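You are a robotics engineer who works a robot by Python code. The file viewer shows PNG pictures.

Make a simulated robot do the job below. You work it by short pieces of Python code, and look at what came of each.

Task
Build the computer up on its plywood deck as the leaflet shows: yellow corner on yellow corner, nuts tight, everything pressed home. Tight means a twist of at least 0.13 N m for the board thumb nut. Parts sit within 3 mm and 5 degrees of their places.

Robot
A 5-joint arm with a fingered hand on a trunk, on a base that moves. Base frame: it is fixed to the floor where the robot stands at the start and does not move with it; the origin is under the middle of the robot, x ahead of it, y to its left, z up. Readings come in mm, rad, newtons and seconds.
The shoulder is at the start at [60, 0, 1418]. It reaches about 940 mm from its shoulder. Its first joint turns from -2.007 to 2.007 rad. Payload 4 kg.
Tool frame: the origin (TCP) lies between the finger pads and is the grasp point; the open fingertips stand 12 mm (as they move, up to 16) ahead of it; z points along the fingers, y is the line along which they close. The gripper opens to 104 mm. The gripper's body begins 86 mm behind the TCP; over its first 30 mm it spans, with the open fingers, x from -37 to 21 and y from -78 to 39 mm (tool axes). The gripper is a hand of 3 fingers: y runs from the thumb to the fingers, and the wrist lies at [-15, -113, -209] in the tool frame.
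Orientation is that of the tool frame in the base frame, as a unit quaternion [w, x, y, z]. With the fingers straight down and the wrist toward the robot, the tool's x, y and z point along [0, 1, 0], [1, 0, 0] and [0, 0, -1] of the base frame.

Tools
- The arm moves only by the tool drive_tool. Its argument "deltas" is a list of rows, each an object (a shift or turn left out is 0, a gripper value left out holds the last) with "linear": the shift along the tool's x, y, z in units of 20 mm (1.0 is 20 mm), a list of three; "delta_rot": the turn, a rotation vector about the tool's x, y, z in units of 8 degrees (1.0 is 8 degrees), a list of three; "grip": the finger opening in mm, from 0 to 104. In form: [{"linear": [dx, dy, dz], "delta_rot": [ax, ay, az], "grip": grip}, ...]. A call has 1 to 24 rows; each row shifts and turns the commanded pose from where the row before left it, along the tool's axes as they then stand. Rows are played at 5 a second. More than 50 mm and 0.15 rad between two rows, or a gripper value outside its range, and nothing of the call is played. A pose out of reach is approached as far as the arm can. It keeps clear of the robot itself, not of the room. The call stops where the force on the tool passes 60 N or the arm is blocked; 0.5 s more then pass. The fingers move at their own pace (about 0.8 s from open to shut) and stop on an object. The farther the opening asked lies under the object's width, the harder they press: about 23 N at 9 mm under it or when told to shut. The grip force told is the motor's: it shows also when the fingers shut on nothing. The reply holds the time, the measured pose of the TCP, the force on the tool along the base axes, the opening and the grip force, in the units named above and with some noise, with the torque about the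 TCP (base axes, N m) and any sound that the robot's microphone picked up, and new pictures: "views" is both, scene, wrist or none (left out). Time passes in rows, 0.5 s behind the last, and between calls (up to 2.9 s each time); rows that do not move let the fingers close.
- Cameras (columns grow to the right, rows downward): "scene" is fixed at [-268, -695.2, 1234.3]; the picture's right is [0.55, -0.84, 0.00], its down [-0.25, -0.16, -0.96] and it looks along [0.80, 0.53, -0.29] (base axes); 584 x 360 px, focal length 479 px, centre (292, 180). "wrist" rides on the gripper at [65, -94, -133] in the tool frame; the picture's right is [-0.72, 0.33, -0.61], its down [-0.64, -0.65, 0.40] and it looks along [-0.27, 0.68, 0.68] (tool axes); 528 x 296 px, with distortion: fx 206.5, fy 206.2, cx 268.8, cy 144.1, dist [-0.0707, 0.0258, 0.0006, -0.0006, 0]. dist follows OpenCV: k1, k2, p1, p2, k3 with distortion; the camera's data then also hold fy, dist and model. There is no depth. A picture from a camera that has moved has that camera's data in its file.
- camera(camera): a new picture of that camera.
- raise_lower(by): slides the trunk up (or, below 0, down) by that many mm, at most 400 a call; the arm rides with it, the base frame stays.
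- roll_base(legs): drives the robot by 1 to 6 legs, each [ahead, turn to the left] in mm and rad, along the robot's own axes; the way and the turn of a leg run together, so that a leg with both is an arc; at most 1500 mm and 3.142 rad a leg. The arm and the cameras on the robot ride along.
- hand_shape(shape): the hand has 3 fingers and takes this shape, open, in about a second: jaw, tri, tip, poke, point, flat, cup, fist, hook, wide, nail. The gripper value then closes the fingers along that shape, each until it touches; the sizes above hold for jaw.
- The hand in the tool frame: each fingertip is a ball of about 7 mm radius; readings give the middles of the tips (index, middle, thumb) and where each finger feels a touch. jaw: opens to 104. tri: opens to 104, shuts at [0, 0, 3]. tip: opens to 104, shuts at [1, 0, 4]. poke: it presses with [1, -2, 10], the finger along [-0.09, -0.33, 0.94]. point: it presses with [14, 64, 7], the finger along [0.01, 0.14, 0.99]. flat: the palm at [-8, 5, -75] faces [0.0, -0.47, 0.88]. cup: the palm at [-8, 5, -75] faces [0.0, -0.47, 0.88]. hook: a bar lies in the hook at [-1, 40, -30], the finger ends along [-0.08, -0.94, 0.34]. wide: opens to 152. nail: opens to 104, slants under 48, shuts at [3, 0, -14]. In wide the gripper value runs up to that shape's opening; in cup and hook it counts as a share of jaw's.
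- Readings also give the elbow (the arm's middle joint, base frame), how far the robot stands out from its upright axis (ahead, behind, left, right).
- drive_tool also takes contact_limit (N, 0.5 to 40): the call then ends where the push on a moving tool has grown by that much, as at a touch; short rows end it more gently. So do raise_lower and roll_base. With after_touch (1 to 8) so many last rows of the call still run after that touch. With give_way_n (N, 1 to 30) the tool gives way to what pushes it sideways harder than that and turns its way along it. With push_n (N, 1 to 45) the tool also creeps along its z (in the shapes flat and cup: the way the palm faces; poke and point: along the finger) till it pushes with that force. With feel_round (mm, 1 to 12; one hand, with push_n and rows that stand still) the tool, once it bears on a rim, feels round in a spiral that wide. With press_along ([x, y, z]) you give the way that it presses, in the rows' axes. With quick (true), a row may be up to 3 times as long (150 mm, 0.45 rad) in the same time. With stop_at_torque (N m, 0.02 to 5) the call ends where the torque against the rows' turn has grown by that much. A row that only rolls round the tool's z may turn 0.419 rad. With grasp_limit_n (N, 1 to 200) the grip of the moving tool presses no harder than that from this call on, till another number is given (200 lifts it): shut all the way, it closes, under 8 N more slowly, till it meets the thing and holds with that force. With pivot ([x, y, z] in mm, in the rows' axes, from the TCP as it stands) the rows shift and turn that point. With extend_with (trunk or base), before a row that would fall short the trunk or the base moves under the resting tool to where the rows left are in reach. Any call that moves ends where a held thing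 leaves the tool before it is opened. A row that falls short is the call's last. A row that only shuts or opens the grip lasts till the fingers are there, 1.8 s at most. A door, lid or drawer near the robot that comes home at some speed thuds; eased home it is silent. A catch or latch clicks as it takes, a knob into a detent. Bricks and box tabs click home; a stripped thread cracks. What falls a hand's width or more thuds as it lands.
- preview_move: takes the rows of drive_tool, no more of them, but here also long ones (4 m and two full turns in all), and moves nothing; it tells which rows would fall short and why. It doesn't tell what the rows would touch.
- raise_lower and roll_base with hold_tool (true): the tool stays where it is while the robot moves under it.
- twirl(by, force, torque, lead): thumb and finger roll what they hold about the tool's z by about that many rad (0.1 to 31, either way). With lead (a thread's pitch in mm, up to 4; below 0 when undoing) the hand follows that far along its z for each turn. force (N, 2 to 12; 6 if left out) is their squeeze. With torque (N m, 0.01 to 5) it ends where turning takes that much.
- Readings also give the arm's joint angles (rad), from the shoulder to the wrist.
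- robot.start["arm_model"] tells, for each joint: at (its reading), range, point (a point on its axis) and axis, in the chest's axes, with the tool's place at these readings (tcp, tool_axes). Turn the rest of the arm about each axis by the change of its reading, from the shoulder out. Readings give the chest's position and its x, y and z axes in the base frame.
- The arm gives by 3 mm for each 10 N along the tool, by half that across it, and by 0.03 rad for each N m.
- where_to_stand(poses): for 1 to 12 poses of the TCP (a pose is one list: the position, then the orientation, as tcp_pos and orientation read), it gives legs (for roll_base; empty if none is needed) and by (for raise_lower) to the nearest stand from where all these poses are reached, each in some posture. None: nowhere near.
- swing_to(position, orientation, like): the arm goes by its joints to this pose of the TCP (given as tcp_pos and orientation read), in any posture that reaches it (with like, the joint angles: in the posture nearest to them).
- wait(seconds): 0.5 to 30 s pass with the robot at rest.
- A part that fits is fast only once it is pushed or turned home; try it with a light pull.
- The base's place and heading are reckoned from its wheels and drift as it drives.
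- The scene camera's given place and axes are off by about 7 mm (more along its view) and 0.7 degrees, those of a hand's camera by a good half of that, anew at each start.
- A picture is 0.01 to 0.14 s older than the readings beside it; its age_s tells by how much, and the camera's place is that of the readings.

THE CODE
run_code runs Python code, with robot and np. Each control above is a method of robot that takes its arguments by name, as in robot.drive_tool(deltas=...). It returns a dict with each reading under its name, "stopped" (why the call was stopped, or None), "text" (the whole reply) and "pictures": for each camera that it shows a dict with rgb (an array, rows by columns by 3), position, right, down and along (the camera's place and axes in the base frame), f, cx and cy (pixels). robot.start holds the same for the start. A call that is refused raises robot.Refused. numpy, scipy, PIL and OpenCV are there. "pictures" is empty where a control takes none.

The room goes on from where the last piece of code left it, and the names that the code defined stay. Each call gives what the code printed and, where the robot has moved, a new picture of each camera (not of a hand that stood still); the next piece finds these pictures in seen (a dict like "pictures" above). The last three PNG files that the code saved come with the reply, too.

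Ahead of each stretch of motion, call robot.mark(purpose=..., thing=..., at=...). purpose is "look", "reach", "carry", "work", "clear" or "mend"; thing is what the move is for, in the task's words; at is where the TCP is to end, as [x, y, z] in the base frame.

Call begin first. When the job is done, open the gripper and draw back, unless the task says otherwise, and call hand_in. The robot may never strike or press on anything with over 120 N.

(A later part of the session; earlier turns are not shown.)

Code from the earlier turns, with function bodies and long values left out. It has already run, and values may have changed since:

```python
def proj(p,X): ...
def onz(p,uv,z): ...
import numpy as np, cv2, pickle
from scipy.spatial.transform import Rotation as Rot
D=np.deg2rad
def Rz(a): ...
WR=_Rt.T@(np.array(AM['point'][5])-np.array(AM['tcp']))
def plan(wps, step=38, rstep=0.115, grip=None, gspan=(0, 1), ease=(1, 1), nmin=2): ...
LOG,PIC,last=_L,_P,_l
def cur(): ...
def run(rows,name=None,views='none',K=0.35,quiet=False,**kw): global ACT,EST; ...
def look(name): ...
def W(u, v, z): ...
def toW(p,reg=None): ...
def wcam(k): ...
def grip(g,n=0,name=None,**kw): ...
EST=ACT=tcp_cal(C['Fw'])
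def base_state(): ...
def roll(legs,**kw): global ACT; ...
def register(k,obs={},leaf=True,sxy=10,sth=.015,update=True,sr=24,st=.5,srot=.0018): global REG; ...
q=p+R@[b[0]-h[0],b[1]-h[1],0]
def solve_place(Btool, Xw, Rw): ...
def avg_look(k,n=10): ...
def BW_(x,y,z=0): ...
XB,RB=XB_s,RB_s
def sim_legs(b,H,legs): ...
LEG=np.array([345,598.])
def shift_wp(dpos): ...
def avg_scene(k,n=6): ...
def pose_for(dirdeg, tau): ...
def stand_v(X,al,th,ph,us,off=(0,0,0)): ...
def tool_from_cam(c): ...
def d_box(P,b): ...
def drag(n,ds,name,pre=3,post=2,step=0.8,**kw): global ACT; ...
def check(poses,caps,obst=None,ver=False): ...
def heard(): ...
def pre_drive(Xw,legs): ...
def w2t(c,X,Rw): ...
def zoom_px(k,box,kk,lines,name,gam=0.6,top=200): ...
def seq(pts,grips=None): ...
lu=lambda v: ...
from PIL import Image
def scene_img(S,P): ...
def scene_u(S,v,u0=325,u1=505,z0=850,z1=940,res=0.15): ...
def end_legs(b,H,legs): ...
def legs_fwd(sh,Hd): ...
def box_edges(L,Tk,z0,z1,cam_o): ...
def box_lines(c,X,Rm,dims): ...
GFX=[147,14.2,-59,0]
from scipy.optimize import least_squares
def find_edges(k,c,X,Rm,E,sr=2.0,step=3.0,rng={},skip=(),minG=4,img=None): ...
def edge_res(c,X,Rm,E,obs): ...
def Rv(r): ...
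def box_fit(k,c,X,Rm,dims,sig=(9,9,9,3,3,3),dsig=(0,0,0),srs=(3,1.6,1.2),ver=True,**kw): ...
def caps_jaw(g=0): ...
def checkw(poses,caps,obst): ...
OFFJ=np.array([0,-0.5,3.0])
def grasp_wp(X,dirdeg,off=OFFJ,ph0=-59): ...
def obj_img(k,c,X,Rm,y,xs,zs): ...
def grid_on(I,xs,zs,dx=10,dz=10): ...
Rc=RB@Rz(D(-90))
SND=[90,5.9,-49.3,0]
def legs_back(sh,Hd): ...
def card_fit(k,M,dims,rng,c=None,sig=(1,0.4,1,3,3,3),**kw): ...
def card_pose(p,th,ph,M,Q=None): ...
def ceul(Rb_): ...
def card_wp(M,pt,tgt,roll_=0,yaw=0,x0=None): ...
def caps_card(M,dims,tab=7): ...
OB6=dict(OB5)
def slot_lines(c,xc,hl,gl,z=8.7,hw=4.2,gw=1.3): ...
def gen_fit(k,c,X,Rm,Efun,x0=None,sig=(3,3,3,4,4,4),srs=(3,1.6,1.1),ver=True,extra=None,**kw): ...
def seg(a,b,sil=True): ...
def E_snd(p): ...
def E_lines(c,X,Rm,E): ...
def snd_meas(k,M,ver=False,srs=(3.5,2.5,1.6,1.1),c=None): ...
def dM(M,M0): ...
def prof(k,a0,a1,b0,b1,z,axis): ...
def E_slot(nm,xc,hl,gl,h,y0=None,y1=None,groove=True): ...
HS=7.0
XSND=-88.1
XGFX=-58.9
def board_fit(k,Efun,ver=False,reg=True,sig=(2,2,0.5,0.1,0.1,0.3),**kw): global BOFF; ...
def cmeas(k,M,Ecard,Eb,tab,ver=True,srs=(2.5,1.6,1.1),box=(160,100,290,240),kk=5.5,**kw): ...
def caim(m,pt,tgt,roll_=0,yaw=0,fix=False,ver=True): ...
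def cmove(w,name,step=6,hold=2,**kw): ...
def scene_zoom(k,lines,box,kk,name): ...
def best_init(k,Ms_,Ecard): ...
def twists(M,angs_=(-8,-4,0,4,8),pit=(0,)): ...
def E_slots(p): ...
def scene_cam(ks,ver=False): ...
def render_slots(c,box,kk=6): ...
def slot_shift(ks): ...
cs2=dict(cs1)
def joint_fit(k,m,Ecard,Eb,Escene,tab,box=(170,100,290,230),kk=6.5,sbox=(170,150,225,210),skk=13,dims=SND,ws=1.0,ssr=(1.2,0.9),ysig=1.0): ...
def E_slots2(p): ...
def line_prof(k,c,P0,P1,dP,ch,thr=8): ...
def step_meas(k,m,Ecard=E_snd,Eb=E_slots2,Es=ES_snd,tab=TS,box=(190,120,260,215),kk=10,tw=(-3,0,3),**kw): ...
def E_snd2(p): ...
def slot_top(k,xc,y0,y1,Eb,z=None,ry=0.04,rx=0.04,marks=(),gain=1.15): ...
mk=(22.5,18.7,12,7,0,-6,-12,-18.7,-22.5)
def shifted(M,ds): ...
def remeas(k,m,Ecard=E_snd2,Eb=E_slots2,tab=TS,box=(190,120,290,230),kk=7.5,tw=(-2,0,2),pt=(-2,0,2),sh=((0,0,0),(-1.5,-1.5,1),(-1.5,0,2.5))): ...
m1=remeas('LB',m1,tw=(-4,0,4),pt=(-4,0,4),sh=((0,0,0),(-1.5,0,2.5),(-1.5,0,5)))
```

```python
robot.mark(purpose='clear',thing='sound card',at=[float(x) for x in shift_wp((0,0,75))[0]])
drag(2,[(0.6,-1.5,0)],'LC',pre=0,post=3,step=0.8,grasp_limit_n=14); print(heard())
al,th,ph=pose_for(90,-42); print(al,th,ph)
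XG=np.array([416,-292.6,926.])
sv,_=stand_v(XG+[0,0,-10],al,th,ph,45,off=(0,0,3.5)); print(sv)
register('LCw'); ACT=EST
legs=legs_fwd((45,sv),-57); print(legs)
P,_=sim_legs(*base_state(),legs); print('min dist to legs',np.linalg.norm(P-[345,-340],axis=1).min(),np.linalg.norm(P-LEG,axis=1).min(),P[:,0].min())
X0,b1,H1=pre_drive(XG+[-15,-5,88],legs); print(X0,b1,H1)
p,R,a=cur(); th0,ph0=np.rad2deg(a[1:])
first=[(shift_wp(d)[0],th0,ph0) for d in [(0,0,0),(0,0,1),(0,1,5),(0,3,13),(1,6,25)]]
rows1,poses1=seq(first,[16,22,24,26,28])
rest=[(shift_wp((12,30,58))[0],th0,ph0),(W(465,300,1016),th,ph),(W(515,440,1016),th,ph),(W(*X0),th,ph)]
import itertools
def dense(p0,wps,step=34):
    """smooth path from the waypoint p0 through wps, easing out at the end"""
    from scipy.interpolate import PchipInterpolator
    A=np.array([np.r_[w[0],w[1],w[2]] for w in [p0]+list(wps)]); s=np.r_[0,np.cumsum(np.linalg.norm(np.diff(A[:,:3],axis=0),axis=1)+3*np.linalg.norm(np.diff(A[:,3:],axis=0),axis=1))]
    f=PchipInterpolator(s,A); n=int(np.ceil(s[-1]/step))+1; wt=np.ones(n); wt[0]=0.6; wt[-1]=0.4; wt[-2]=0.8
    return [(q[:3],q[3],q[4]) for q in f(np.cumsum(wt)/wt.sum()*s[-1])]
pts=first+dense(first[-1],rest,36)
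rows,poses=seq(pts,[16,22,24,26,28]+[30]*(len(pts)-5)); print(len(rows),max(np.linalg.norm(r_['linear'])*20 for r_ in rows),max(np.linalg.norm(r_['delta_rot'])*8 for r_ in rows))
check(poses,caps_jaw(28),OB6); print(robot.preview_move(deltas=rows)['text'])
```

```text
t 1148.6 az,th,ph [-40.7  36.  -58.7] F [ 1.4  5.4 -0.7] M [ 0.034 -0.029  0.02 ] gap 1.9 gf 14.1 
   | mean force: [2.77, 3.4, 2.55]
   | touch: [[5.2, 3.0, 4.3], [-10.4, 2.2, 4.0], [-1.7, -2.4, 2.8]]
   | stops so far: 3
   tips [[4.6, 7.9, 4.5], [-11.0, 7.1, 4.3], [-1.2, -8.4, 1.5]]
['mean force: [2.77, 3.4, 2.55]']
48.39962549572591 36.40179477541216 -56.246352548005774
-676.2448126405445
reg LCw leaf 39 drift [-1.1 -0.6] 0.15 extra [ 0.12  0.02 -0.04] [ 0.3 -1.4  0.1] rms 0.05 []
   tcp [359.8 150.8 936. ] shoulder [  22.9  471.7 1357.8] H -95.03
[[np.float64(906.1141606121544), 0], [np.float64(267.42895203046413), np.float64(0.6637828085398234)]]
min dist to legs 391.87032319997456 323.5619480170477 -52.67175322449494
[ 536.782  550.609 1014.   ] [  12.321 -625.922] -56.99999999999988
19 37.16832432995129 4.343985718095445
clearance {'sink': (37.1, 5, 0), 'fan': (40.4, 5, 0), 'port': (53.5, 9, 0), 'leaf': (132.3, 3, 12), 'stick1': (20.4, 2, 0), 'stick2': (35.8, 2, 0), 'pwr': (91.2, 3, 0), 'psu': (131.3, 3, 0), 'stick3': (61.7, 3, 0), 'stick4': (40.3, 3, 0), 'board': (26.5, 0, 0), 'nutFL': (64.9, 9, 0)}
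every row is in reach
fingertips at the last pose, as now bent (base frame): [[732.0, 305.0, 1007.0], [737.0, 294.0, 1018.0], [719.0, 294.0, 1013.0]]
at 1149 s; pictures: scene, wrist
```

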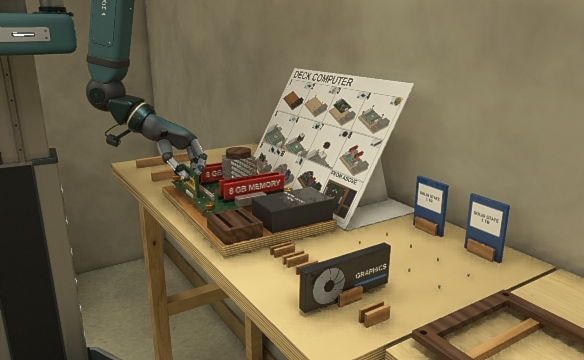

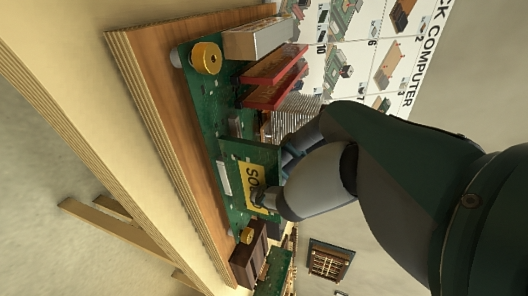

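```python
run(rows,'LD'); print(last['stopped'],heard())
robot.mark(purpose='reach',thing='graphics card',at=[float(x) for x in W(*(XG+[0,0,-8]))])
avg_scene('LDs',8)
if last['stopped'] is None:
    roll(legs); print(last['stopped'])
    look('LE'); avg_look('LEw',10)
    c=wcam('LEw')
    RG={'y-z-':[(0,0.3),(0.75,1)]}
    g1=box_fit('LEw',c,XG,np.eye(3),GFX,sig=(9,9,0.7,0.5,0.3,2),dsig=(1,0.5,1),rng=RG,srs=(5,3,1.6,1.2)); print(g1[0].round(1),Rot.from_matrix(g1[1]).as_rotvec(degrees=True).round(2),np.round(g1[2],1))
    zoom_px('LEw',(130,70,280,230),5,box_lines(c,*g1),'a.png',gam=0.7,top=255)
scene_zoom('LDs',[],(160,135,260,215),7,'b.png')
```

```text
t 1154.5 az,th,ph [ 11.   36.4 -56.4] F [-0.9  0.1  0.1] M [0.015 0.017 0.   ] gap 30.5 gf 0.1 
   | stops so far: 3
   rows 19 est [ 537.3  549.9 1013.8] meas-cmd [ 1.6 -2.1 -0.6] [-0.04 -0.06  0.02] tips [[6.1, 22.4, 4.0], [-11.0, 22.3, 4.5], [-0.1, -22.9, 2.5]]
None []
t 1161.2 az,th,ph [ 50.   36.4 -56.4] F [ 0.7 -0.4  0.4] M [-0.03  0.02 -0.01] gap 30.5 gf 0.0 
   | stops so far: 3
   base [  16.1 -623.2] H -56.01 shoulder [  49.4 -673.1 1358.3] tcp [ 400.  -288.1 1013.3] [286.0, 286.0, 543.0, 326.0]
None
fit [ -9.92  -3.61  -0.23   0.13   0.28   0.9   -5.76  -0.24 -15.38] n 91 mad 0.18 {'x+y-': (-0.29, 1), 'x+z+': (0.21, 1), 'x-y+': (-0.02, 10), 'x-y-': (0.47, 5), 'x-z-': (0.03, 2), 'y+z+': (-0.0, 34), 'y-z+': (-0.02, 27), 'y-z-': (-0.04, 11)}
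[ 406.1 -296.2  925.8] [0.13 0.28 0.9 ] [141.2  14.  -43.6   0. ]
at 1161 s; pictures: scene, wrist, a.png, b.png
```

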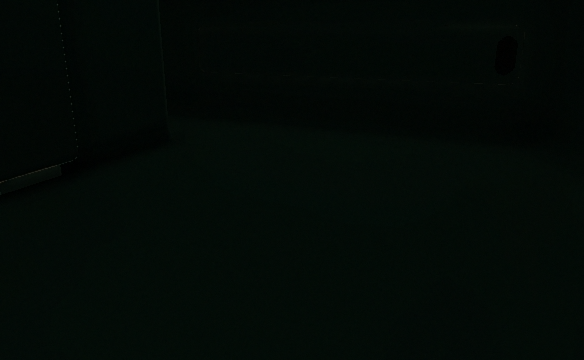

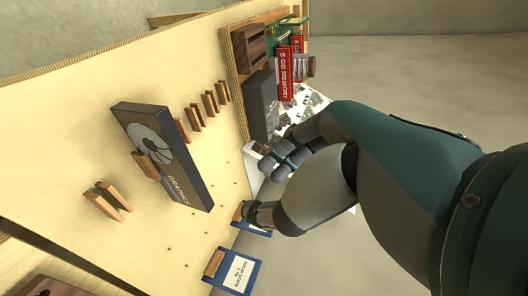

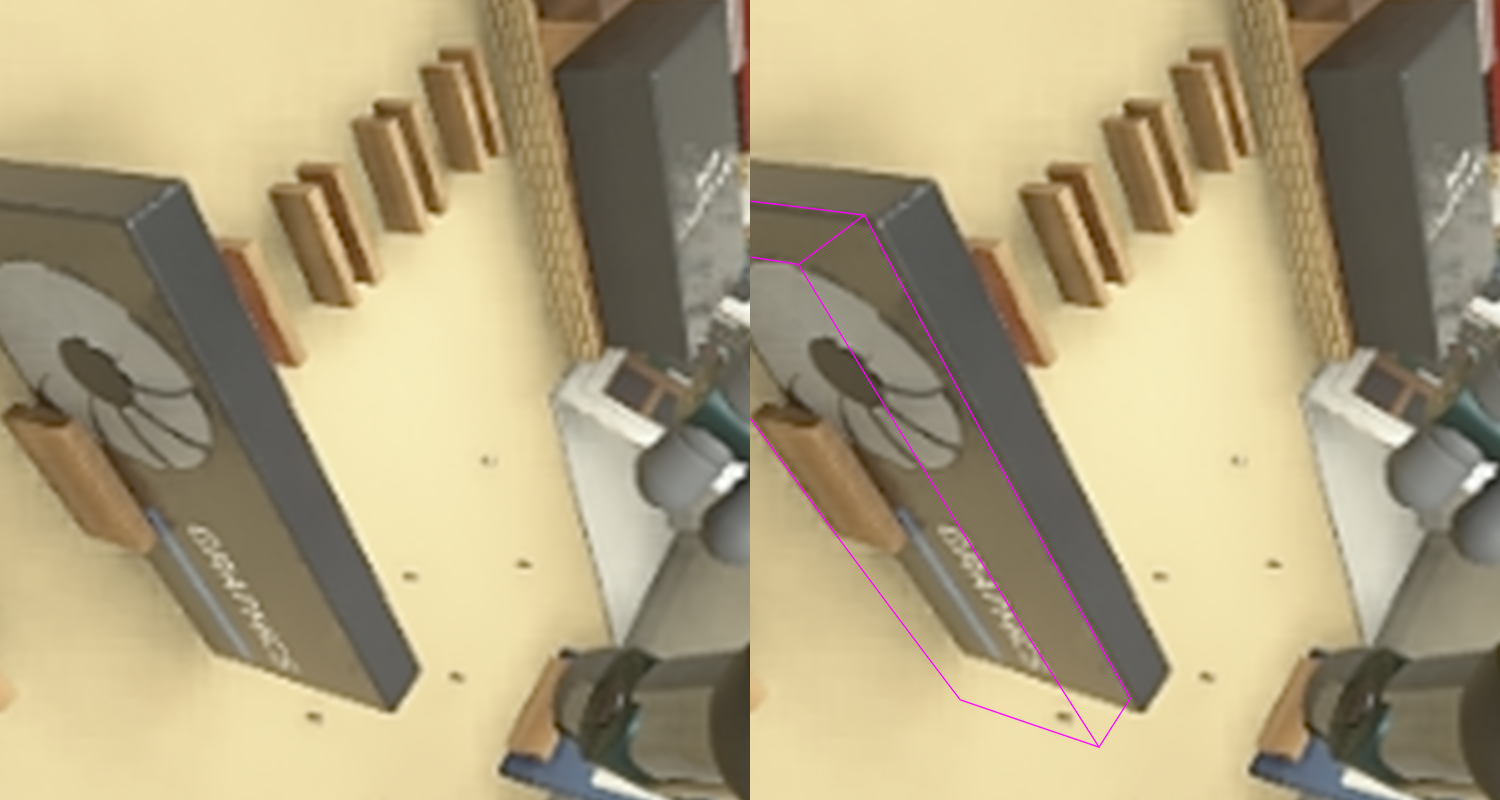

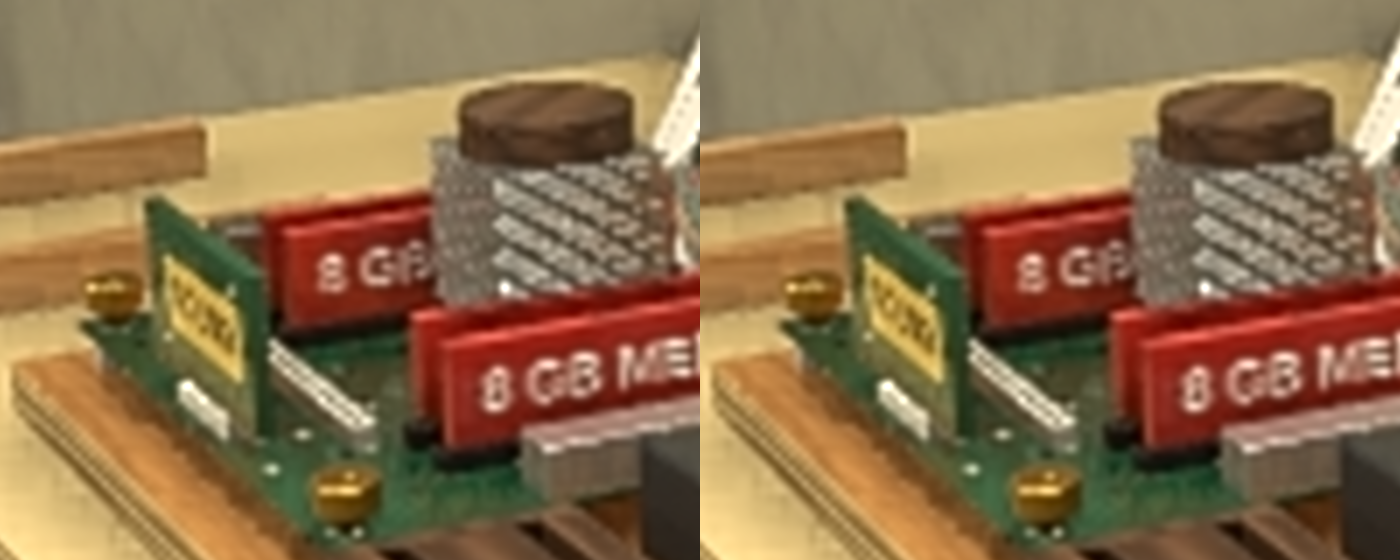

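```python
cor=np.array([(125,222),(183,180),(420,668),(394,712)])/5+[130,70]
Pc=np.array([onz(c,q,926) for q in cor]).reshape(4,3); print(Pc.round(1))
g1=box_fit('LEw',c,Pc.mean(0),np.eye(3),[146,14,-60,0],sig=(9,9,0.7,1,0.3,2),dsig=(1,0.5,1),rng=RG,srs=(3,1.6,1.2)); print(g1[0].round(1),Rot.from_matrix(g1[1]).as_rotvec(degrees=True).round(2),np.round(g1[2],1))
zoom_px('LEw',(100,80,230,230),5.5,box_lines(c,*g1),'a.png',gam=0.7,top=255)
xs=np.arange(-80,80,0.125); zs=np.arange(5,-72,-0.125)
ck=wcam('KKw'); gk=box_fit('KKw',ck,XG+[-3.5,3,0],np.eye(3),[146,14,-60,0],sig=(9,9,0.7,1,0.3,2),dsig=(0.1,0.1,0.1),rng={'y-z-':[(0,0.15)],'y-z+':[(0,0.25)],'y+z+':[(0,0.2)]},skip=('x+y-','x+z+'),srs=(3,1.6,1.2))
Image.fromarray(np.vstack([grid_on(obj_img('LEw',c,g1[0],g1[1],-7,xs,zs)*1.3,xs,zs),grid_on(obj_img('KKw',ck,gk[0],gk[1],-0.8,xs,zs[300:])*1.5,xs,zs[300:])])).save('b.png')
```

```text
[[ 337.6 -289.1  926. ]
 [ 337.7 -275.2  926. ]
 [ 484.  -273.6  926. ]
 [ 484.7 -286.8  926. ]]
fit [-0.37 -0.42 -0.11  1.46 -0.14  0.63 -0.15  1.06 -0.51] n 131 mad 0.09 {'x+y-': (0.05, 10), 'x+z+': (-0.61, 3), 'x-y+': (0.04, 12), 'x-y-': (-0.11, 13), 'x-z+': (0.01, 3), 'x-z-': (0.97, 3), 'y+z+': (0.0, 34), 'y-z+': (0.0, 35), 'y-z-': (-0.01, 18)}
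[ 410.6 -281.6  925.9] [ 1.46 -0.14  0.63] [145.8  15.1 -59.5   0. ]
fit [-1.4  -4.69  0.95  0.41  0.52 -2.72  0.   -0.01  0.01] n 64 mad 0.16 {'x-y+': (-0.01, 19), 'x-y-': (0.04, 21), 'x-z+': (-0.45, 2), 'x-z-': (-0.04, 1), 'y+z+': (-0.05, 7), 'y-z+': (0.02, 9), 'y-z-': (-0.06, 5)}
at 1161 s; pictures: a.png, b.png
```

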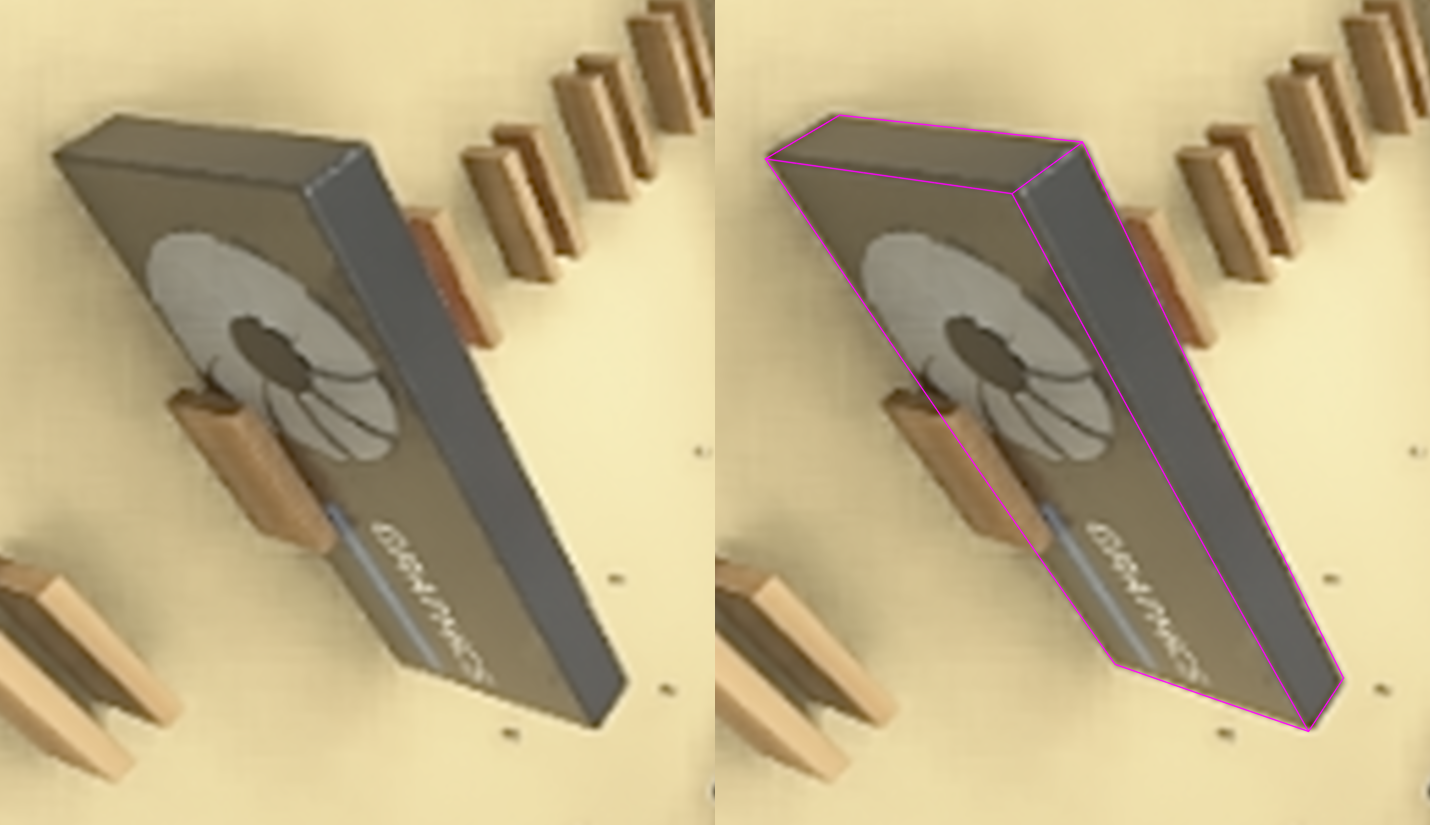

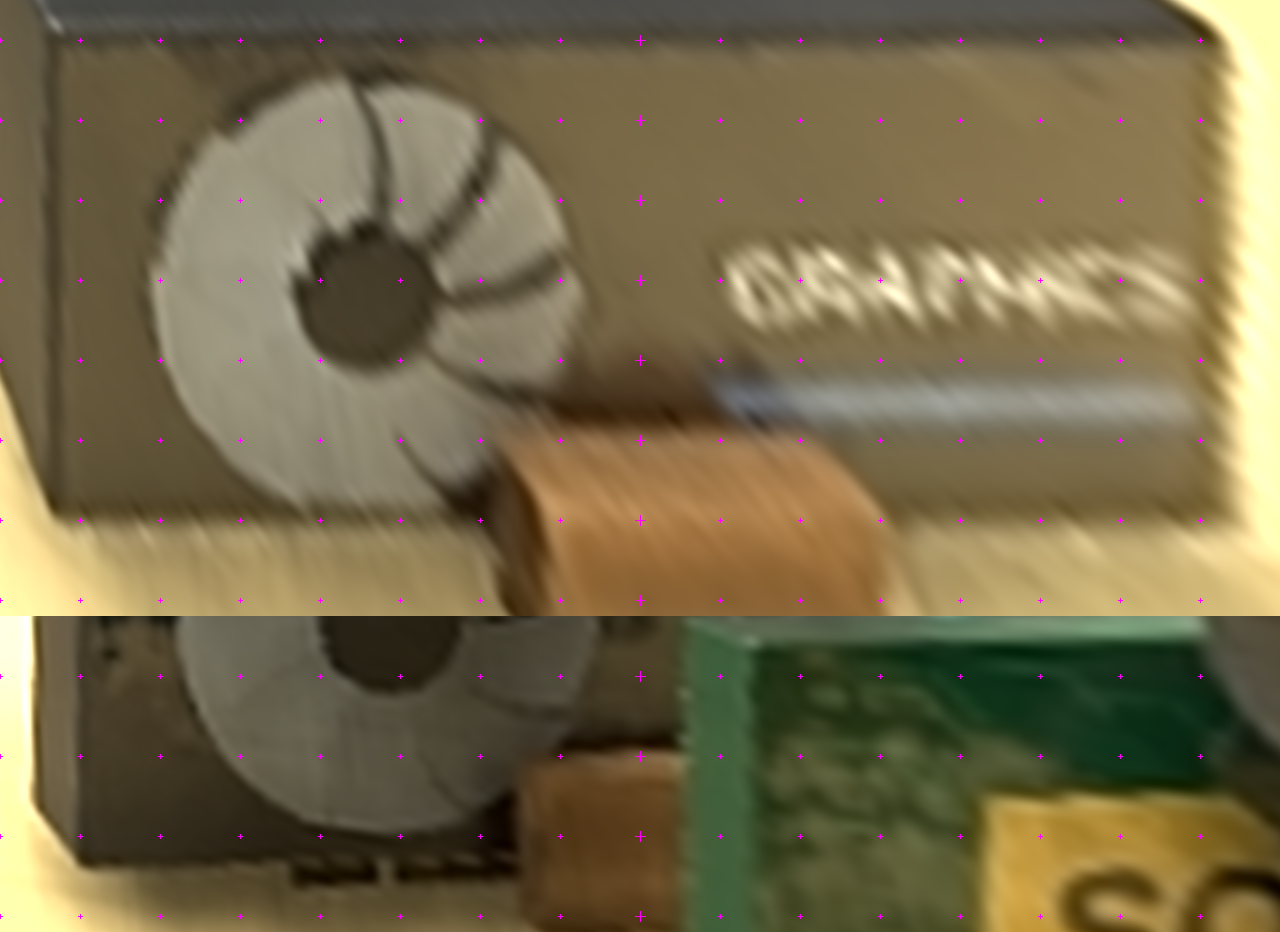

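```python
XGg=g1[0]+[-0.5,0.2,-10.5]
wg=grasp_wp(XGg,90.4); print(toW(wg[0]),wg[1:])
wh=(wg[0]+[0,0,32],wg[1],wg[2])
OBG={'hold':lambda P:d_box(P,(388,434,-295,-268,859,880)),'mem':lambda P:d_box(P,(388,434,-250,-100,859,880)),'psu':lambda P:d_box(P,(410,550,-85,0,859,922))}
rows,poses=plan([wh,wg],step=16,grip=26,gspan=(0.5,1)); checkw(poses,caps_jaw(28),OBG)
rows=list(rows)+[dict(linear=[0,0,0])]
run(rows,'LF'); avg_look('LFw',6); c=wcam('LFw')
RGh={'y-z-':[(0,0.3),(0.75,1)],'y-z+':[(0,0.4)],'y+z+':[(0,0.4)],'x+y-':[(0,0.6)]}
g2=box_fit('LFw',c,g1[0],g1[1],[146,14.5,-59.5,0],sig=(3,3,0.7,1,0.3,2),dsig=(0.1,0.1,0.1),rng=RGh,skip=('x+z+',),srs=(3,1.6,1.2)); print(g2[0].round(1),Rot.from_matrix(g2[1]).as_rotvec(degrees=True).round(2))
Mg=w2t(c,g2[0],g2[1]); print('thumb in card',Mg[1].T@(OFFJ-Mg[0]))
zoom_px('LFw',(160,70,310,250),5,box_lines(c,*g2),'a.png',gam=0.7,top=255);
```

```text
[ 408.157 -280.923  917.671] (np.float64(37.48042608078599), np.float64(-54.71636019682499))
clearance {'hold': (24.3, 0, 7), 'mem': (24.7, 0, 7), 'psu': (152.7, 5, 7)}
t 1163.9 az,th,ph [ 49.7  37.3 -54.9] F [ 0.5  0.  -0.9] M [-0.004  0.009  0.01 ] gap 27.1 gf 0.1 
   | stops so far: 3
   rows 9 est [ 407.8 -281.   917.8] meas-cmd [-0.9 -0.4  0.3] [ 0.06 -0.33  0.16] tips [[5.9, 20.1, 4.2], [-11.4, 20.7, 3.8], [0.4, -20.7, 2.9]]
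fit [-0.04  0.57  0.36 -0.44  0.3  -0.1   0.01  0.82 -0.02] n 105 mad 0.12 {'x+y-': (-0.0, 9), 'x-y+': (0.05, 22), 'x-y-': (0.01, 23), 'x-z+': (-0.31, 3), 'x-z-': (-0.05, 3), 'y+z+': (-0.09, 14), 'y-z+': (0.15, 11), 'y-z-': (-0.01, 20)}
[ 410.6 -281.   926.3] [1.01 0.17 0.53]
thumb in card [ -0.736  -0.667 -10.757]
at 1164 s; pictures: scene, wrist, a.png
```

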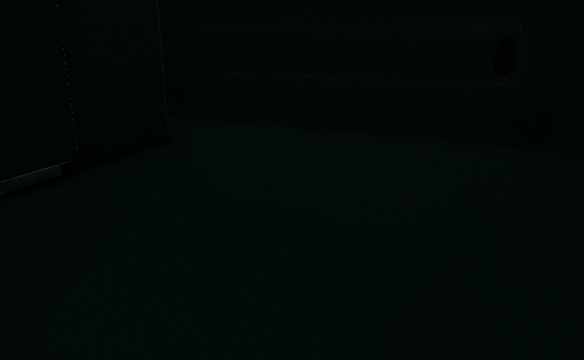

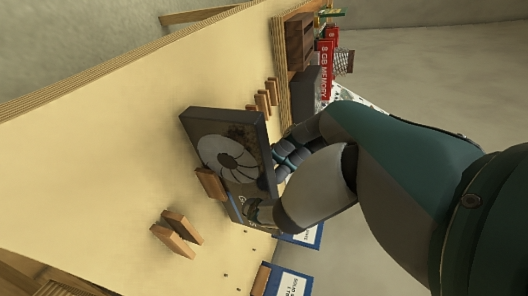

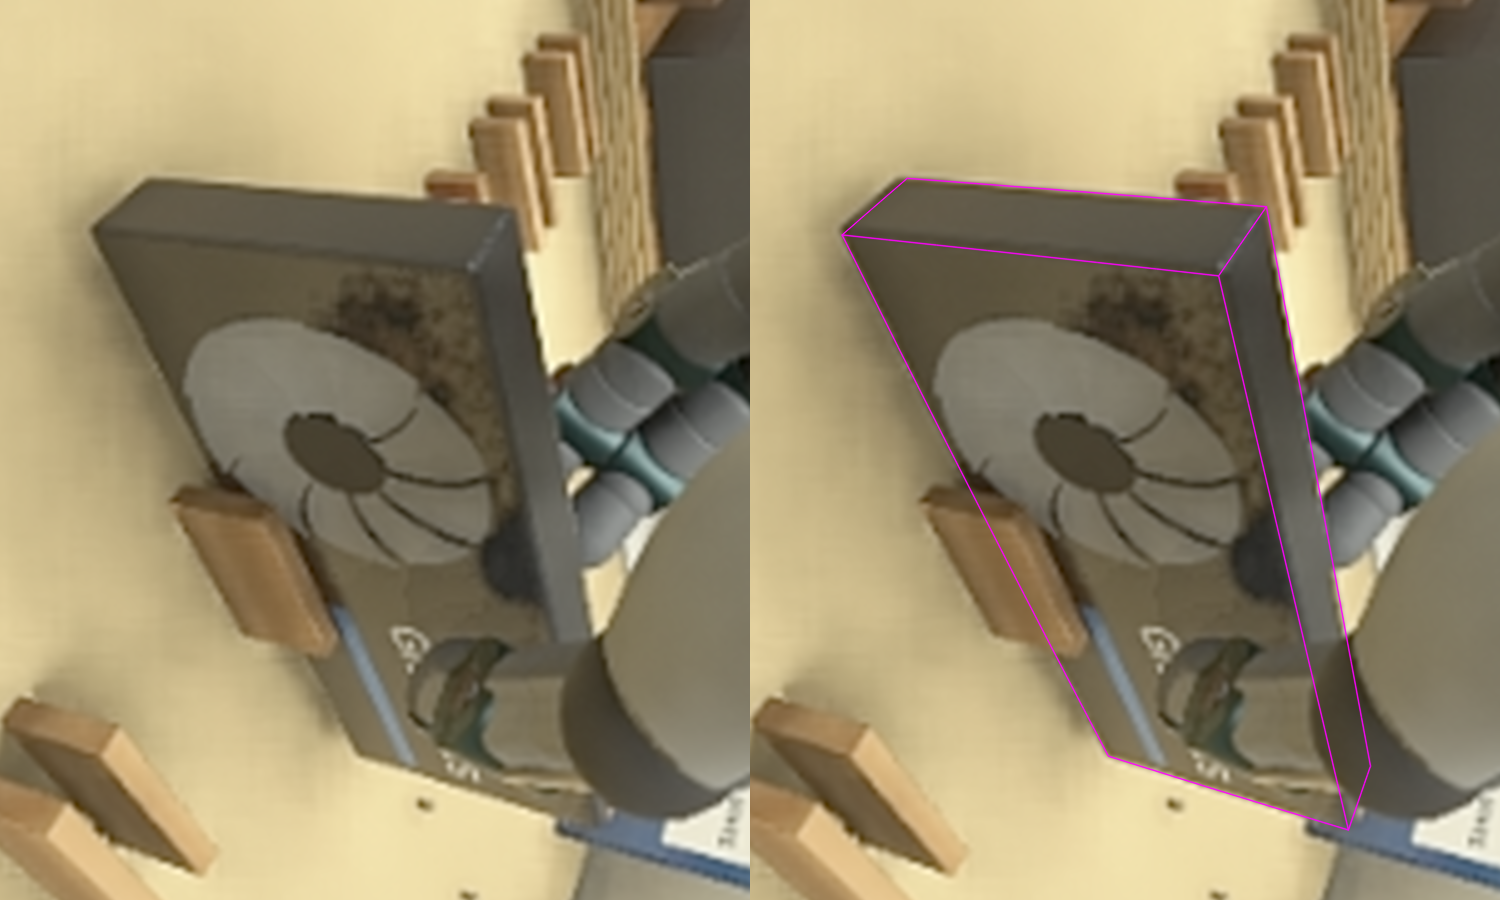

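```python
r=grip(0,2,None,grasp_limit_n=12); print(last['fingertips'],last['touch'],last['finger_gap'],last['grip_force'])
robot.mark(purpose='carry',thing='graphics card',at=[float(x) for x in W(*BW_(XGFX,0,58))])
p,R,a=cur(); th0,ph0=np.rad2deg(a[1:])
pts=[(p+np.array([0,0,z]),th0,ph0) for z in (2,6,12,20,32,50,74,100,122,138,146,148)]
rows,poses=seq(pts,[0]*len(pts)); t=robot.preview_move(deltas=rows)['text']; print(t)
if all(x is not None for x in last['touch']) and t.startswith('every'):
    run(rows,'LG'); print(last['fingertips'],last['touch'],last['finger_gap'],last['grip_force'],heard())
    avg_look('LGw',10)
    zoom_px('LGw',(160,70,310,250),5,[],'a.png',gam=0.7,top=255);
```

```text
t 1165.5 az,th,ph [ 49.7  37.3 -55. ] F [-0.2  0.  -0.5] M [-0.01  0.05  0.04] gap 12.7 gf 12.8 
   | mean force: [0.2, 0.3, 0.1]
   | touch: [[5.9, 7.0, 3.9], [-11.4, 5.8, 4.0], [0.0, -8.4, 1.3]]
   | stops so far: 3
   rows 3 est [ 407.6 -281.1  917.7] meas-cmd [-0.6 -0.1 -0.1] [ 0.02 -0.23  0.15] tips [[6.1, 11.8, 3.9], [-10.7, 11.0, 2.7], [0.0, -13.6, 2.0]]
[[6.1, 11.8, 3.9], [-10.7, 11.0, 2.7], [0.0, -13.6, 2.0]] [[5.9, 7.0, 3.9], [-11.4, 5.8, 4.0], [0.0, -8.4, 1.3]] 12.7 12.8
would fall short: row 11 (row 11: the arm would meet the robot's body; short by 8.0 mm and 0.0 rad; the last pose is in reach with the trunk moved by 50.0 mm; with extend_with the robot looks for a place from which the rows are in reach)
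fingertips at the last pose, as now bent (base frame): [[291.0, -407.0, 1059.0], [302.0, -411.0, 1071.0], [284.0, -431.0, 1064.0]]
at 1166 s; pictures: scene, wrist
```

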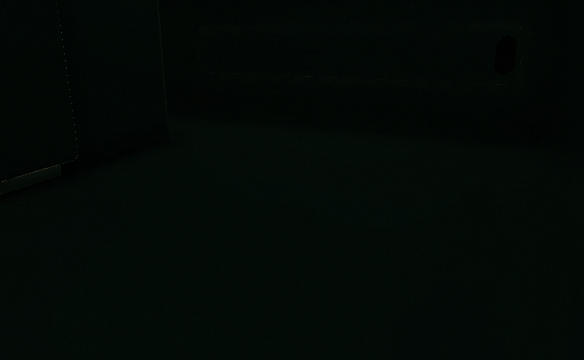

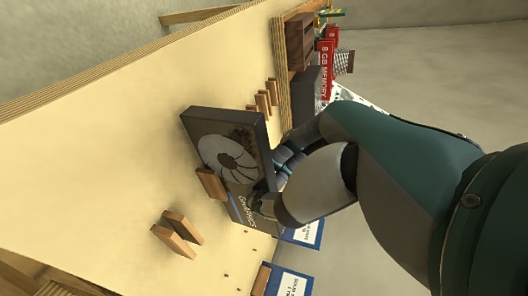

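```python
out_=W(np.cos(D(49.7)),np.sin(D(49.7)),0)-W(0,0,0)
pts=[(p+np.array([0,0,z])+out_*e,th0,ph0) for z,e in ((2,0),(6,0),(12,0),(20,0),(32,0),(50,2),(74,6),(100,13),(122,20),(138,26),(146,29),(148,30))]
rows,poses=seq(pts,[0]*len(pts)); t=robot.preview_move(deltas=rows)['text']; print(t)
if t.startswith('every'):
    run(rows,'LG'); print(last['fingertips'],last['touch'],last['finger_gap'],last['grip_force'],heard())
    avg_look('LGw',10)
    c=wcam('LGw'); Pw,Rw=tool_from_cam(c)
    RGl={'y-z+':[(0,0.42)],'y+z+':[(0,0.42)],'x+y-':[(0,0.6)]}
    g3=box_fit('LGw',c,Pw+Rw@Mg[0],Rw@Mg[1],[146,14.8,-59.5,0],sig=(3,2,3,4,4,4),dsig=(0.01,0.3,0.3),rng=RGl,skip=('x+z+',),srs=(5,3,1.6,1.2),step=2); print(g3[0].round(1),Rot.from_matrix(g3[1]).as_rotvec(degrees=True).round(2),g3[2])
    zoom_px('LGw',(160,70,310,250),5,box_lines(c,*g3),'a.png',gam=0.7,top=255);
```

```text
every row is in reach
fingertips at the last pose, as now bent (base frame): [[317.0, -393.0, 1059.0], [329.0, -398.0, 1071.0], [311.0, -417.0, 1064.0]]
t 1168.1 az,th,ph [ 49.6  37.2 -55.1] F [-0.6  0.2 -1.4] M [-0.047 -0.042  0.02 ] gap 12.7 gf 12.5 
   | touch: [[5.6, 7.5, 4.1], [-10.6, 6.0, 2.9], [-0.1, -7.8, 2.1]]
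   | stops so far: 3
   rows 12 est [ 427.1 -258.7 1065.4] meas-cmd [ 0.2 -1.5 -1. ] [ 0.03 -0.21  0.07] tips [[6.1, 11.8, 3.9], [-10.7, 11.0, 2.7], [0.0, -13.6, 2.0]]
[[6.1, 11.8, 3.9], [-10.7, 11.0, 2.7], [0.0, -13.6, 2.0]] [[5.6, 7.5, 4.1], [-10.6, 6.0, 2.9], [-0.1, -7.8, 2.1]] 12.7 12.5 []
fit [-1.32 -1.7   0.38 -0.1  -0.21 -0.01  0.    0.17 -1.85] n 188 mad 0.14 {'x+y-': (0.03, 13), 'x-y+': (0.03, 32), 'x-y-': (-0.04, 32), 'x-z+': (-0.06, 6), 'x-z-': (0.6, 6), 'y+z+': (-0.05, 23), 'y-z+': (0.2, 19), 'y-z-': (-0.01, 57)}
[ 428.5 -260.4 1074.2] [ 0.92 -0.14  0.56] [np.float64(146.00004603321025), np.float64(14.966124426457815), np.float64(-57.64886479066522), 0]
at 1168 s; pictures: scene, wrist, a.png
```

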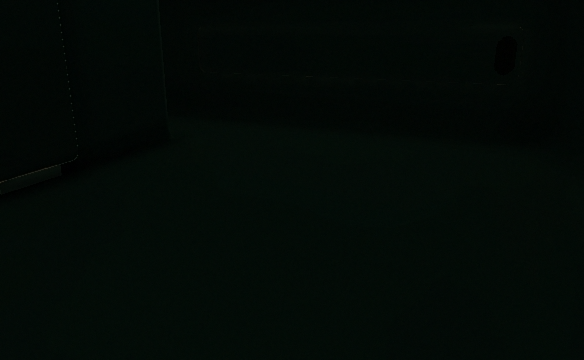

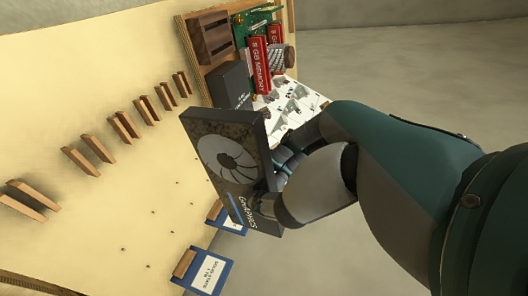

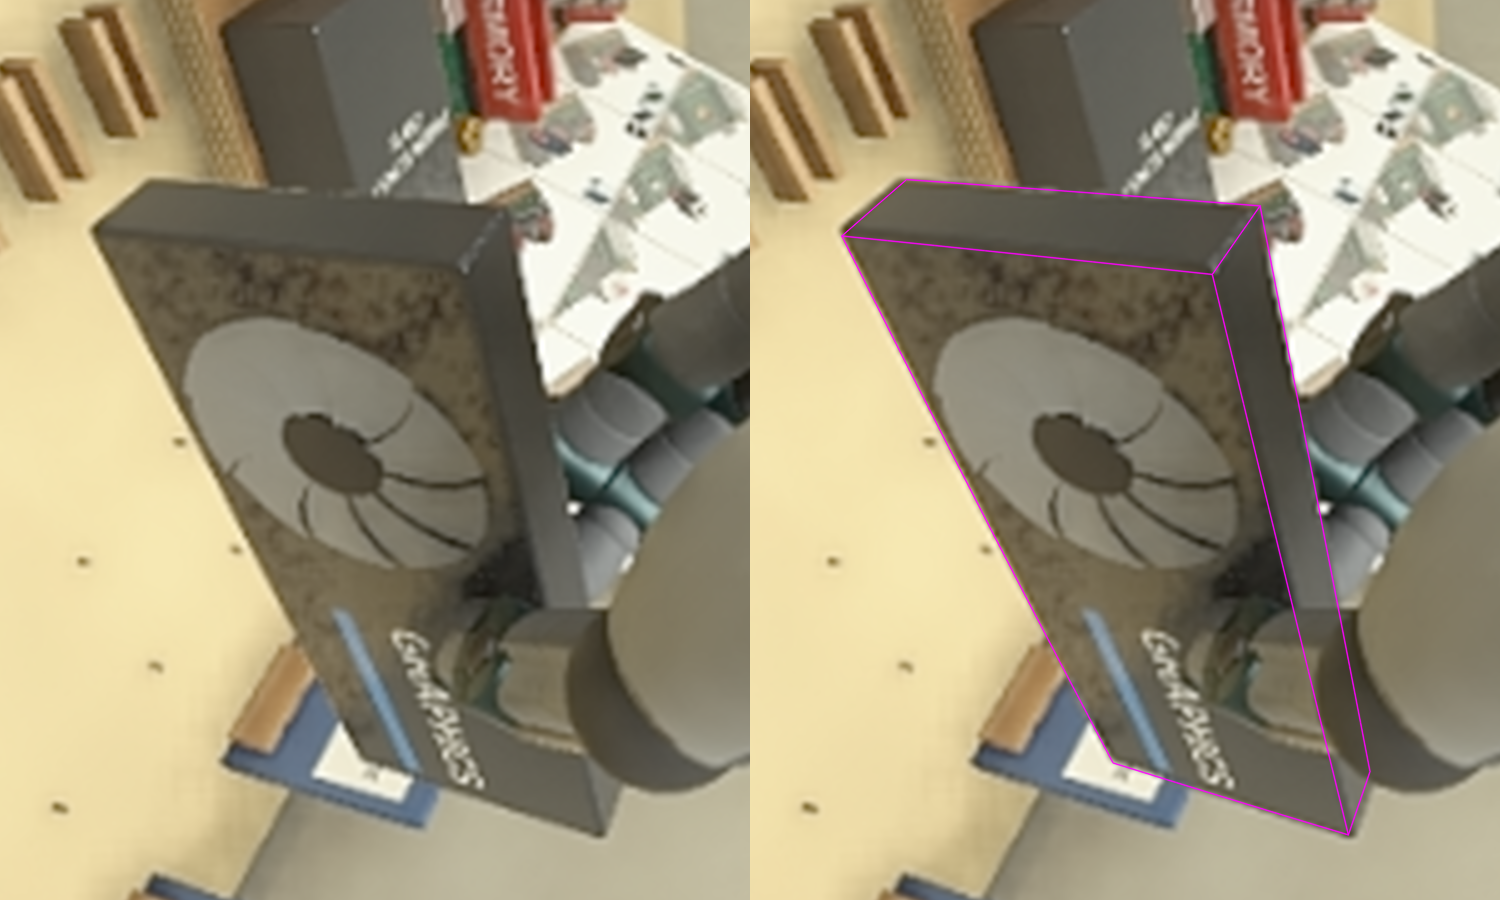

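```python
views=[('KIw',XG+[-4,2.5,0],{'y-z-':[(0,0.3),(0.75,1)]}),('KJw',XG+[-4,2.5,0],{'y-z-':[(0,0.3)],'y-z+':[(0,0.45)],'y+z+':[(0,0.4)],'x+y-':[(0.1,0.6)]}),
       ('LEw',g1[0],RG),('LFw',g2[0],RGh),('LGw',g3[0],RGl),('FWw',XG+[-3,0,0],{'y+z-':[(0.72,1)],'x-y+':[],'y+z+':[(0.15,1)],'y-z+':[(0.1,1)],'x-z+':[]}),('IFw',XG+[0,2.5,0],{'y+z-':[(0,0.3),(0.72,1)],'y-z+':[(0,0.2),(0.6,1)]})]
st0=[]
for k,X0_,rg in views:
    ck=wcam(k); o=box_fit(k,ck,np.array(X0_,float),Rv([1,0,0]),[146,14.6,-59,0],sig=(9,9,1,1,0.5,2),dsig=(0.01,0.01,0.01),rng=rg,skip=('x+z+','x-z+','x-z-'),srs=(3,1.6,1.2),step=2,ver=False); st0.append((k,ck,o[0],o[1],rg))
    print(k,o[0].round(1),Rot.from_matrix(o[1]).as_rotvec(degrees=True).round(2))
def multi(st0,d0):
    n=len(st0); x=np.zeros(6*n+4)
    for it in range(2):
        def parts(x):
            d=[d0[0]+x[-4],d0[1]+x[-3],d0[2]-x[-2],0]
            return d,[(X+R_@x[6*i:6*i+3],R_@Rv(x[6*i+3:6*i+6])) for i,(k,ck,X,R_,rg) in enumerate(st0)]
        d,ps=parts(x); obs=[];sg=[]
        for (k,ck,X,R_,rg),(X1,R1) in zip(st0,ps):
            E=box_edges(*d,R_.T@(ck['position']-X)); o=find_edges(k,ck,X1,R1,E,1.2,step=2,rng=rg,skip=('x+z+','x-z+','x-z-')); obs.append(o)
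            cen=proj(ck,(X1+R1@[0,0,-30])[None])[0]; sg.append(np.array([np.sign((q-cen)@nn)*E[nm][2] for nm,s,q,nn,g in o]))
        def f(x):
            d,ps=parts(x); r=[]
            for i,((k,ck,X,R_,rg),(X1,R1),o) in enumerate(zip(st0,ps,obs)):
                r.append(edge_res(ck,X1,R1,box_edges(*d,R_.T@(ck['position']-X)),o)-x[-1]*sg[i])
                if k!='LGw': r.append([0.3*(X1[2]-(859.3+7-d[2]))/0.8])
            return np.concatenate(r)
        s=least_squares(f,x,loss='cauchy',f_scale=0.3); x=s.x
    d,ps=parts(x); print('dims',np.round(d,2),'bias px',x[-1].round(2),'mad',np.median(np.abs(s.fun)).round(3))
    for (k,*_),(X1,R1) in zip(st0,ps): print(k,X1.round(1),Rot.from_matrix(R1).as_rotvec(degrees=True).round(2))
    return d,ps,x[-1]
dG,psG,bG=multi(st0,[146,14.6,-59])
Mg=w2t(wcam('LGw'),*psG[4]); print('mid-plane at the thumb',(Mg[1].T@(np.array([0,-0.7,3])-Mg[0])).round(2))
```

```text
KIw [ 411.7 -289.8  925.6] [ 0.45 -0.54 -0.75]
KJw [ 411.2 -289.8  926.1] [-0.9  -0.19 -0.52]
LEw [ 410.  -282.5  927. ] [1.34 0.28 0.87]
LFw [ 409.4 -282.5  927.1] [1.07 0.37 0.87]
LGw [ 428.7 -260.5 1074.6] [ 1.58 -0.67  0.25]
FWw [ 411.  -290.2  928.9] [ 1.13  0.01 -0.49]
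IFw [ 416.  -290.3  926.9] [ 2.55  0.13 -0.11]
dims [147.73  16.56 -59.78   0.  ] bias px 1.01 mad 0.117
KIw [ 414.9 -284.7  922.2] [ 1.32 -0.78 -0.7 ]
KJw [ 413.2 -286.3  925.3] [ 0.41 -0.25 -0.33]
LEw [ 411.  -281.2  926.3] [ 0.69 -0.09  0.64]
LFw [ 412.3 -278.8  925.8] [1.29 0.13 0.9 ]
LGw [ 431.6 -257.  1073.4] [ 1.9  -0.87  0.29]
FWw [ 413.2 -295.7  926.3] [-1.66 -1.44  1.63]
IFw [ 416.2 -289.5  931.1] [ 0.65  0.05 -0.19]
mid-plane at the thumb [ -2.69  -2.75 -10.13]
at 1168 s; pictures: none, as the robot has not moved
```

```python
def multi2(st0,d0):
    n=len(st0); x=np.zeros(6*n+3)
    for it in range(2):
        def parts(x):
            d=[d0[0]+x[-3],d0[1]+x[-2],d0[2]-x[-1],0]
            return d,[(X+R_@x[6*i:6*i+3],R_@Rv(x[6*i+3:6*i+6])) for i,(k,ck,X,R_,rg) in enumerate(st0)]
        d,ps=parts(x); obs=[]
        for (k,ck,X,R_,rg),(X1,R1) in zip(st0,ps):
            obs.append(find_edges(k,ck,X1,R1,box_edges(*d,R_.T@(ck['position']-X)),1.2,step=2,rng=rg,skip=('x+z+','x-z+','x-z-')))
        def f(x):
            d,ps=parts(x); r=[]
            for i,((k,ck,X,R_,rg),(X1,R1),o) in enumerate(zip(st0,ps,obs)):
                e=edge_res(ck,X1,R1,box_edges(*d,R_.T@(ck['position']-X)),o); r.append(0.25*np.arcsinh(e/0.25)*0.4)
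                rv=Rot.from_matrix(R1).as_rotvec(degrees=True)
                if k!='LGw': r.append([0.3*(X1[2]-(859.3+7-d[2]))/0.8,0.3*rv[1]/0.2,0.3*(rv[0]-1)/0.5])
                else:
                    M=w2t(ck,X1,R1); r.append([0.3*(M[1].T@(np.array([0,-0.7,3])-M[0]))[1]/0.2])
            return np.concatenate(r)
        s=least_squares(f,x); x=s.x
    d,ps=parts(x); print('dims',np.round(d,2))
    for (k,ck,X,R_,rg),(X1,R1),o in zip(st0,ps,obs):
        r=edge_res(ck,X1,R1,box_edges(*d,R_.T@(ck['position']-X)),o)
        print(k,X1.round(1),Rot.from_matrix(R1).as_rotvec(degrees=True).round(2),{n:round(float(np.median([r[i] for i,q in enumerate(o) if q[0]==n])),2) for n in sorted(set(q[0] for q in o))})
    return d,ps
dG,psG=multi2(st0[:5],[146,14.6,-59])
Mg=w2t(wcam('LGw'),*psG[4]); print('mid-plane at the thumb',(Mg[1].T@(np.array([0,-0.7,3])-Mg[0])).round(2))
out=solve_place(Mg,BW_(XGFX,0,66),Rc); print(toW(out[0]),out[1:4])
al_p=out[3]; Rt=Rc@Mg[1].T; Pw_=BW_(XGFX,0,66)-Rt@Mg[0]; wr=Pw_+Rt@WR
for us in (5,15): print(us, wr[1]-(wr[0]-us)*np.tan(D(al_p)))
```

```text
dims [146.15  15.   -59.5    0.  ]
KIw [ 412.4 -289.8  925.4] [ 1.04 -0.05 -0.48] {'x+y-': -0.02, 'x-y+': -0.29, 'x-y-': 0.72, 'y+z+': -0.08, 'y-z+': 0.09, 'y-z-': 0.08}
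KJw [ 411.3 -290.2  926. ] [ 0.45 -0.02 -0.68] {'x+y-': 0.04, 'x-y+': -0.71, 'x-y-': 0.22, 'y+z+': -0.13, 'y-z+': 0.43, 'y-z-': -0.2}
LEw [ 410.9 -281.4  925.6] [ 1.34 -0.02  0.67] {'x+y-': 0.03, 'x-y+': 0.04, 'x-y-': -0.07, 'y+z+': 0.02, 'y-z+': -0.02, 'y-z-': 0.01}
LFw [ 410.3 -281.4  926.5] [1.05 0.1  0.59] {'x+y-': -0.01, 'x-y+': 0.14, 'x-y-': -0.12, 'y+z+': 0.03, 'y-z+': 0.18, 'y-z-': -0.01}
LGw [ 429.4 -259.7 1074.3] [ 1.73 -0.86  0.07] {'x+y-': -0.05, 'x-y+': 0.19, 'x-y-': -0.2, 'y+z+': -0.11, 'y-z+': 0.28, 'y-z-': -0.0}
mid-plane at the thumb [ -0.55   0.   -11.13]
[389.336 150.602 951.76 ] (np.float64(39.22978694337392), np.float64(-55.46102466480343), np.float64(-43.54635035032612))
5 544.2301187655326
15 534.7250866070428
at 1168 s; pictures: none, as the robot has not moved
```

```python
GFX=[146.15,15.0,-59.5,0]
legs=legs_back((-8,545),-93.0); print(legs)
P,_=sim_legs(*base_state(),legs); print(np.linalg.norm(P-[345,-340],axis=1).min(),np.linalg.norm(P-LEG,axis=1).min(),P[:,0].min())
roll(legs); print(last['stopped'],heard())
look('LH'); avg_look('LHw',10); avg_scene('LHs',10); c=wcam('LHw')
print(last['fingertips'],last['touch'])
def E_gfx(p):
    y=-7.5; H=-59.5; L=73.07
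    return {'nearF':seg((-L,y,0),(-L,y,H),False),'nearB':seg((-L,-y,0),(-L,-y,H)),'far':seg((L,y,-1),(L,y,H)),'bot':seg((-L,y,H),(L,y,H)),
      'topF':seg((-L,y,0),(-12,y,0),False),'topB':seg((-L,-y,0),(-8,-y,0)),'topF2':seg((52,y,0),(L,y,0),False)}
Pw,Rw=tool_from_cam(c)
o=gen_fit('LHw',c,Pw+Rw@Mg[0],Rw@Mg[1],E_gfx,srs=(3,1.6,1.1),step=2,sig=(3,0.3,3,5,5,5)); MgH=w2t(c,o[0],o[1]); print(dM(MgH,Mg), Rot.from_matrix(Rz(-np.arctan2(o[1][1,0],o[1][0,0]))@o[1]).as_rotvec(degrees=True))
zoom_px('LHw',(160,70,310,250),5,E_lines(c,o[0],o[1],E_gfx([])),'a.png',gam=0.7,top=255)
q=proj(cs2,o[0][None])[0].astype(int); scene_zoom('LHs',box_lines(cs2,o[0],o[1],GFX),(q[0]-35,q[1]-15,q[0]+35,q[1]+40),10,'b.png')
```

```text
[[np.float64(-272.8517700762957), np.float64(-0.6458995942471397)], [np.float64(-970.6962798690273), 0]]
398.8459947790368 349.9282284305025 -56.237860515765036
t 1175.2 az,th,ph [ 13.6  37.4 -54.7] F [ 0.6  0.5 -1.1] M [ 0.008 -0.018 -0.03 ] gap 11.2 gf 12.3 
   | touch: [[5.8, 6.7, 3.7], [-11.1, 6.6, 4.2], [-0.3, -7.4, 1.2]]
   | stops so far: 3
   base [-10.7 600.1] H -92.16 shoulder [ -13.1  540.1 1356.9] tcp [ 537.1  651.1 1063.7] [286.0, 286.0, 578.0, 326.0]
None []
[[6.1, 11.8, 3.9], [-11.7, 12.1, 3.7], [-0.5, -12.7, 3.3]] [[5.8, 6.7, 3.7], [-11.1, 6.6, 4.2], [-0.3, -7.4, 1.2]]
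fit [ 0.55 -0.12  0.03 -0.69  1.71  0.81] n 204 mad 0.15 {'bot': (-0.04, 56), 'far': (-0.02, 22), 'nearB': (0.01, 34), 'nearF': (0.01, 32), 'topB': (0.17, 29), 'topF': (-0.37, 29), 'topF2': (0.14, 2)}
(array([ 0.6, -0.1,  0. ]), array([-0.69,  1.71,  0.81])) [ 1.152  0.966 -0.01 ]
Traceback (most recent call last):
  File "code528", line 14, in <module>
    q=proj(cs2,o[0][None])[0].astype(int); scene_zoom('LHs',box_lines(cs2,o[0],o[1],GFX),(q[0]-35,q[1]-15,q[0]+35,q[1]+40),10,'b.png')
                                                                                          ~^^^
IndexError: invalid index to scalar variable.
at 1175 s; pictures: scene, wrist, a.png
```

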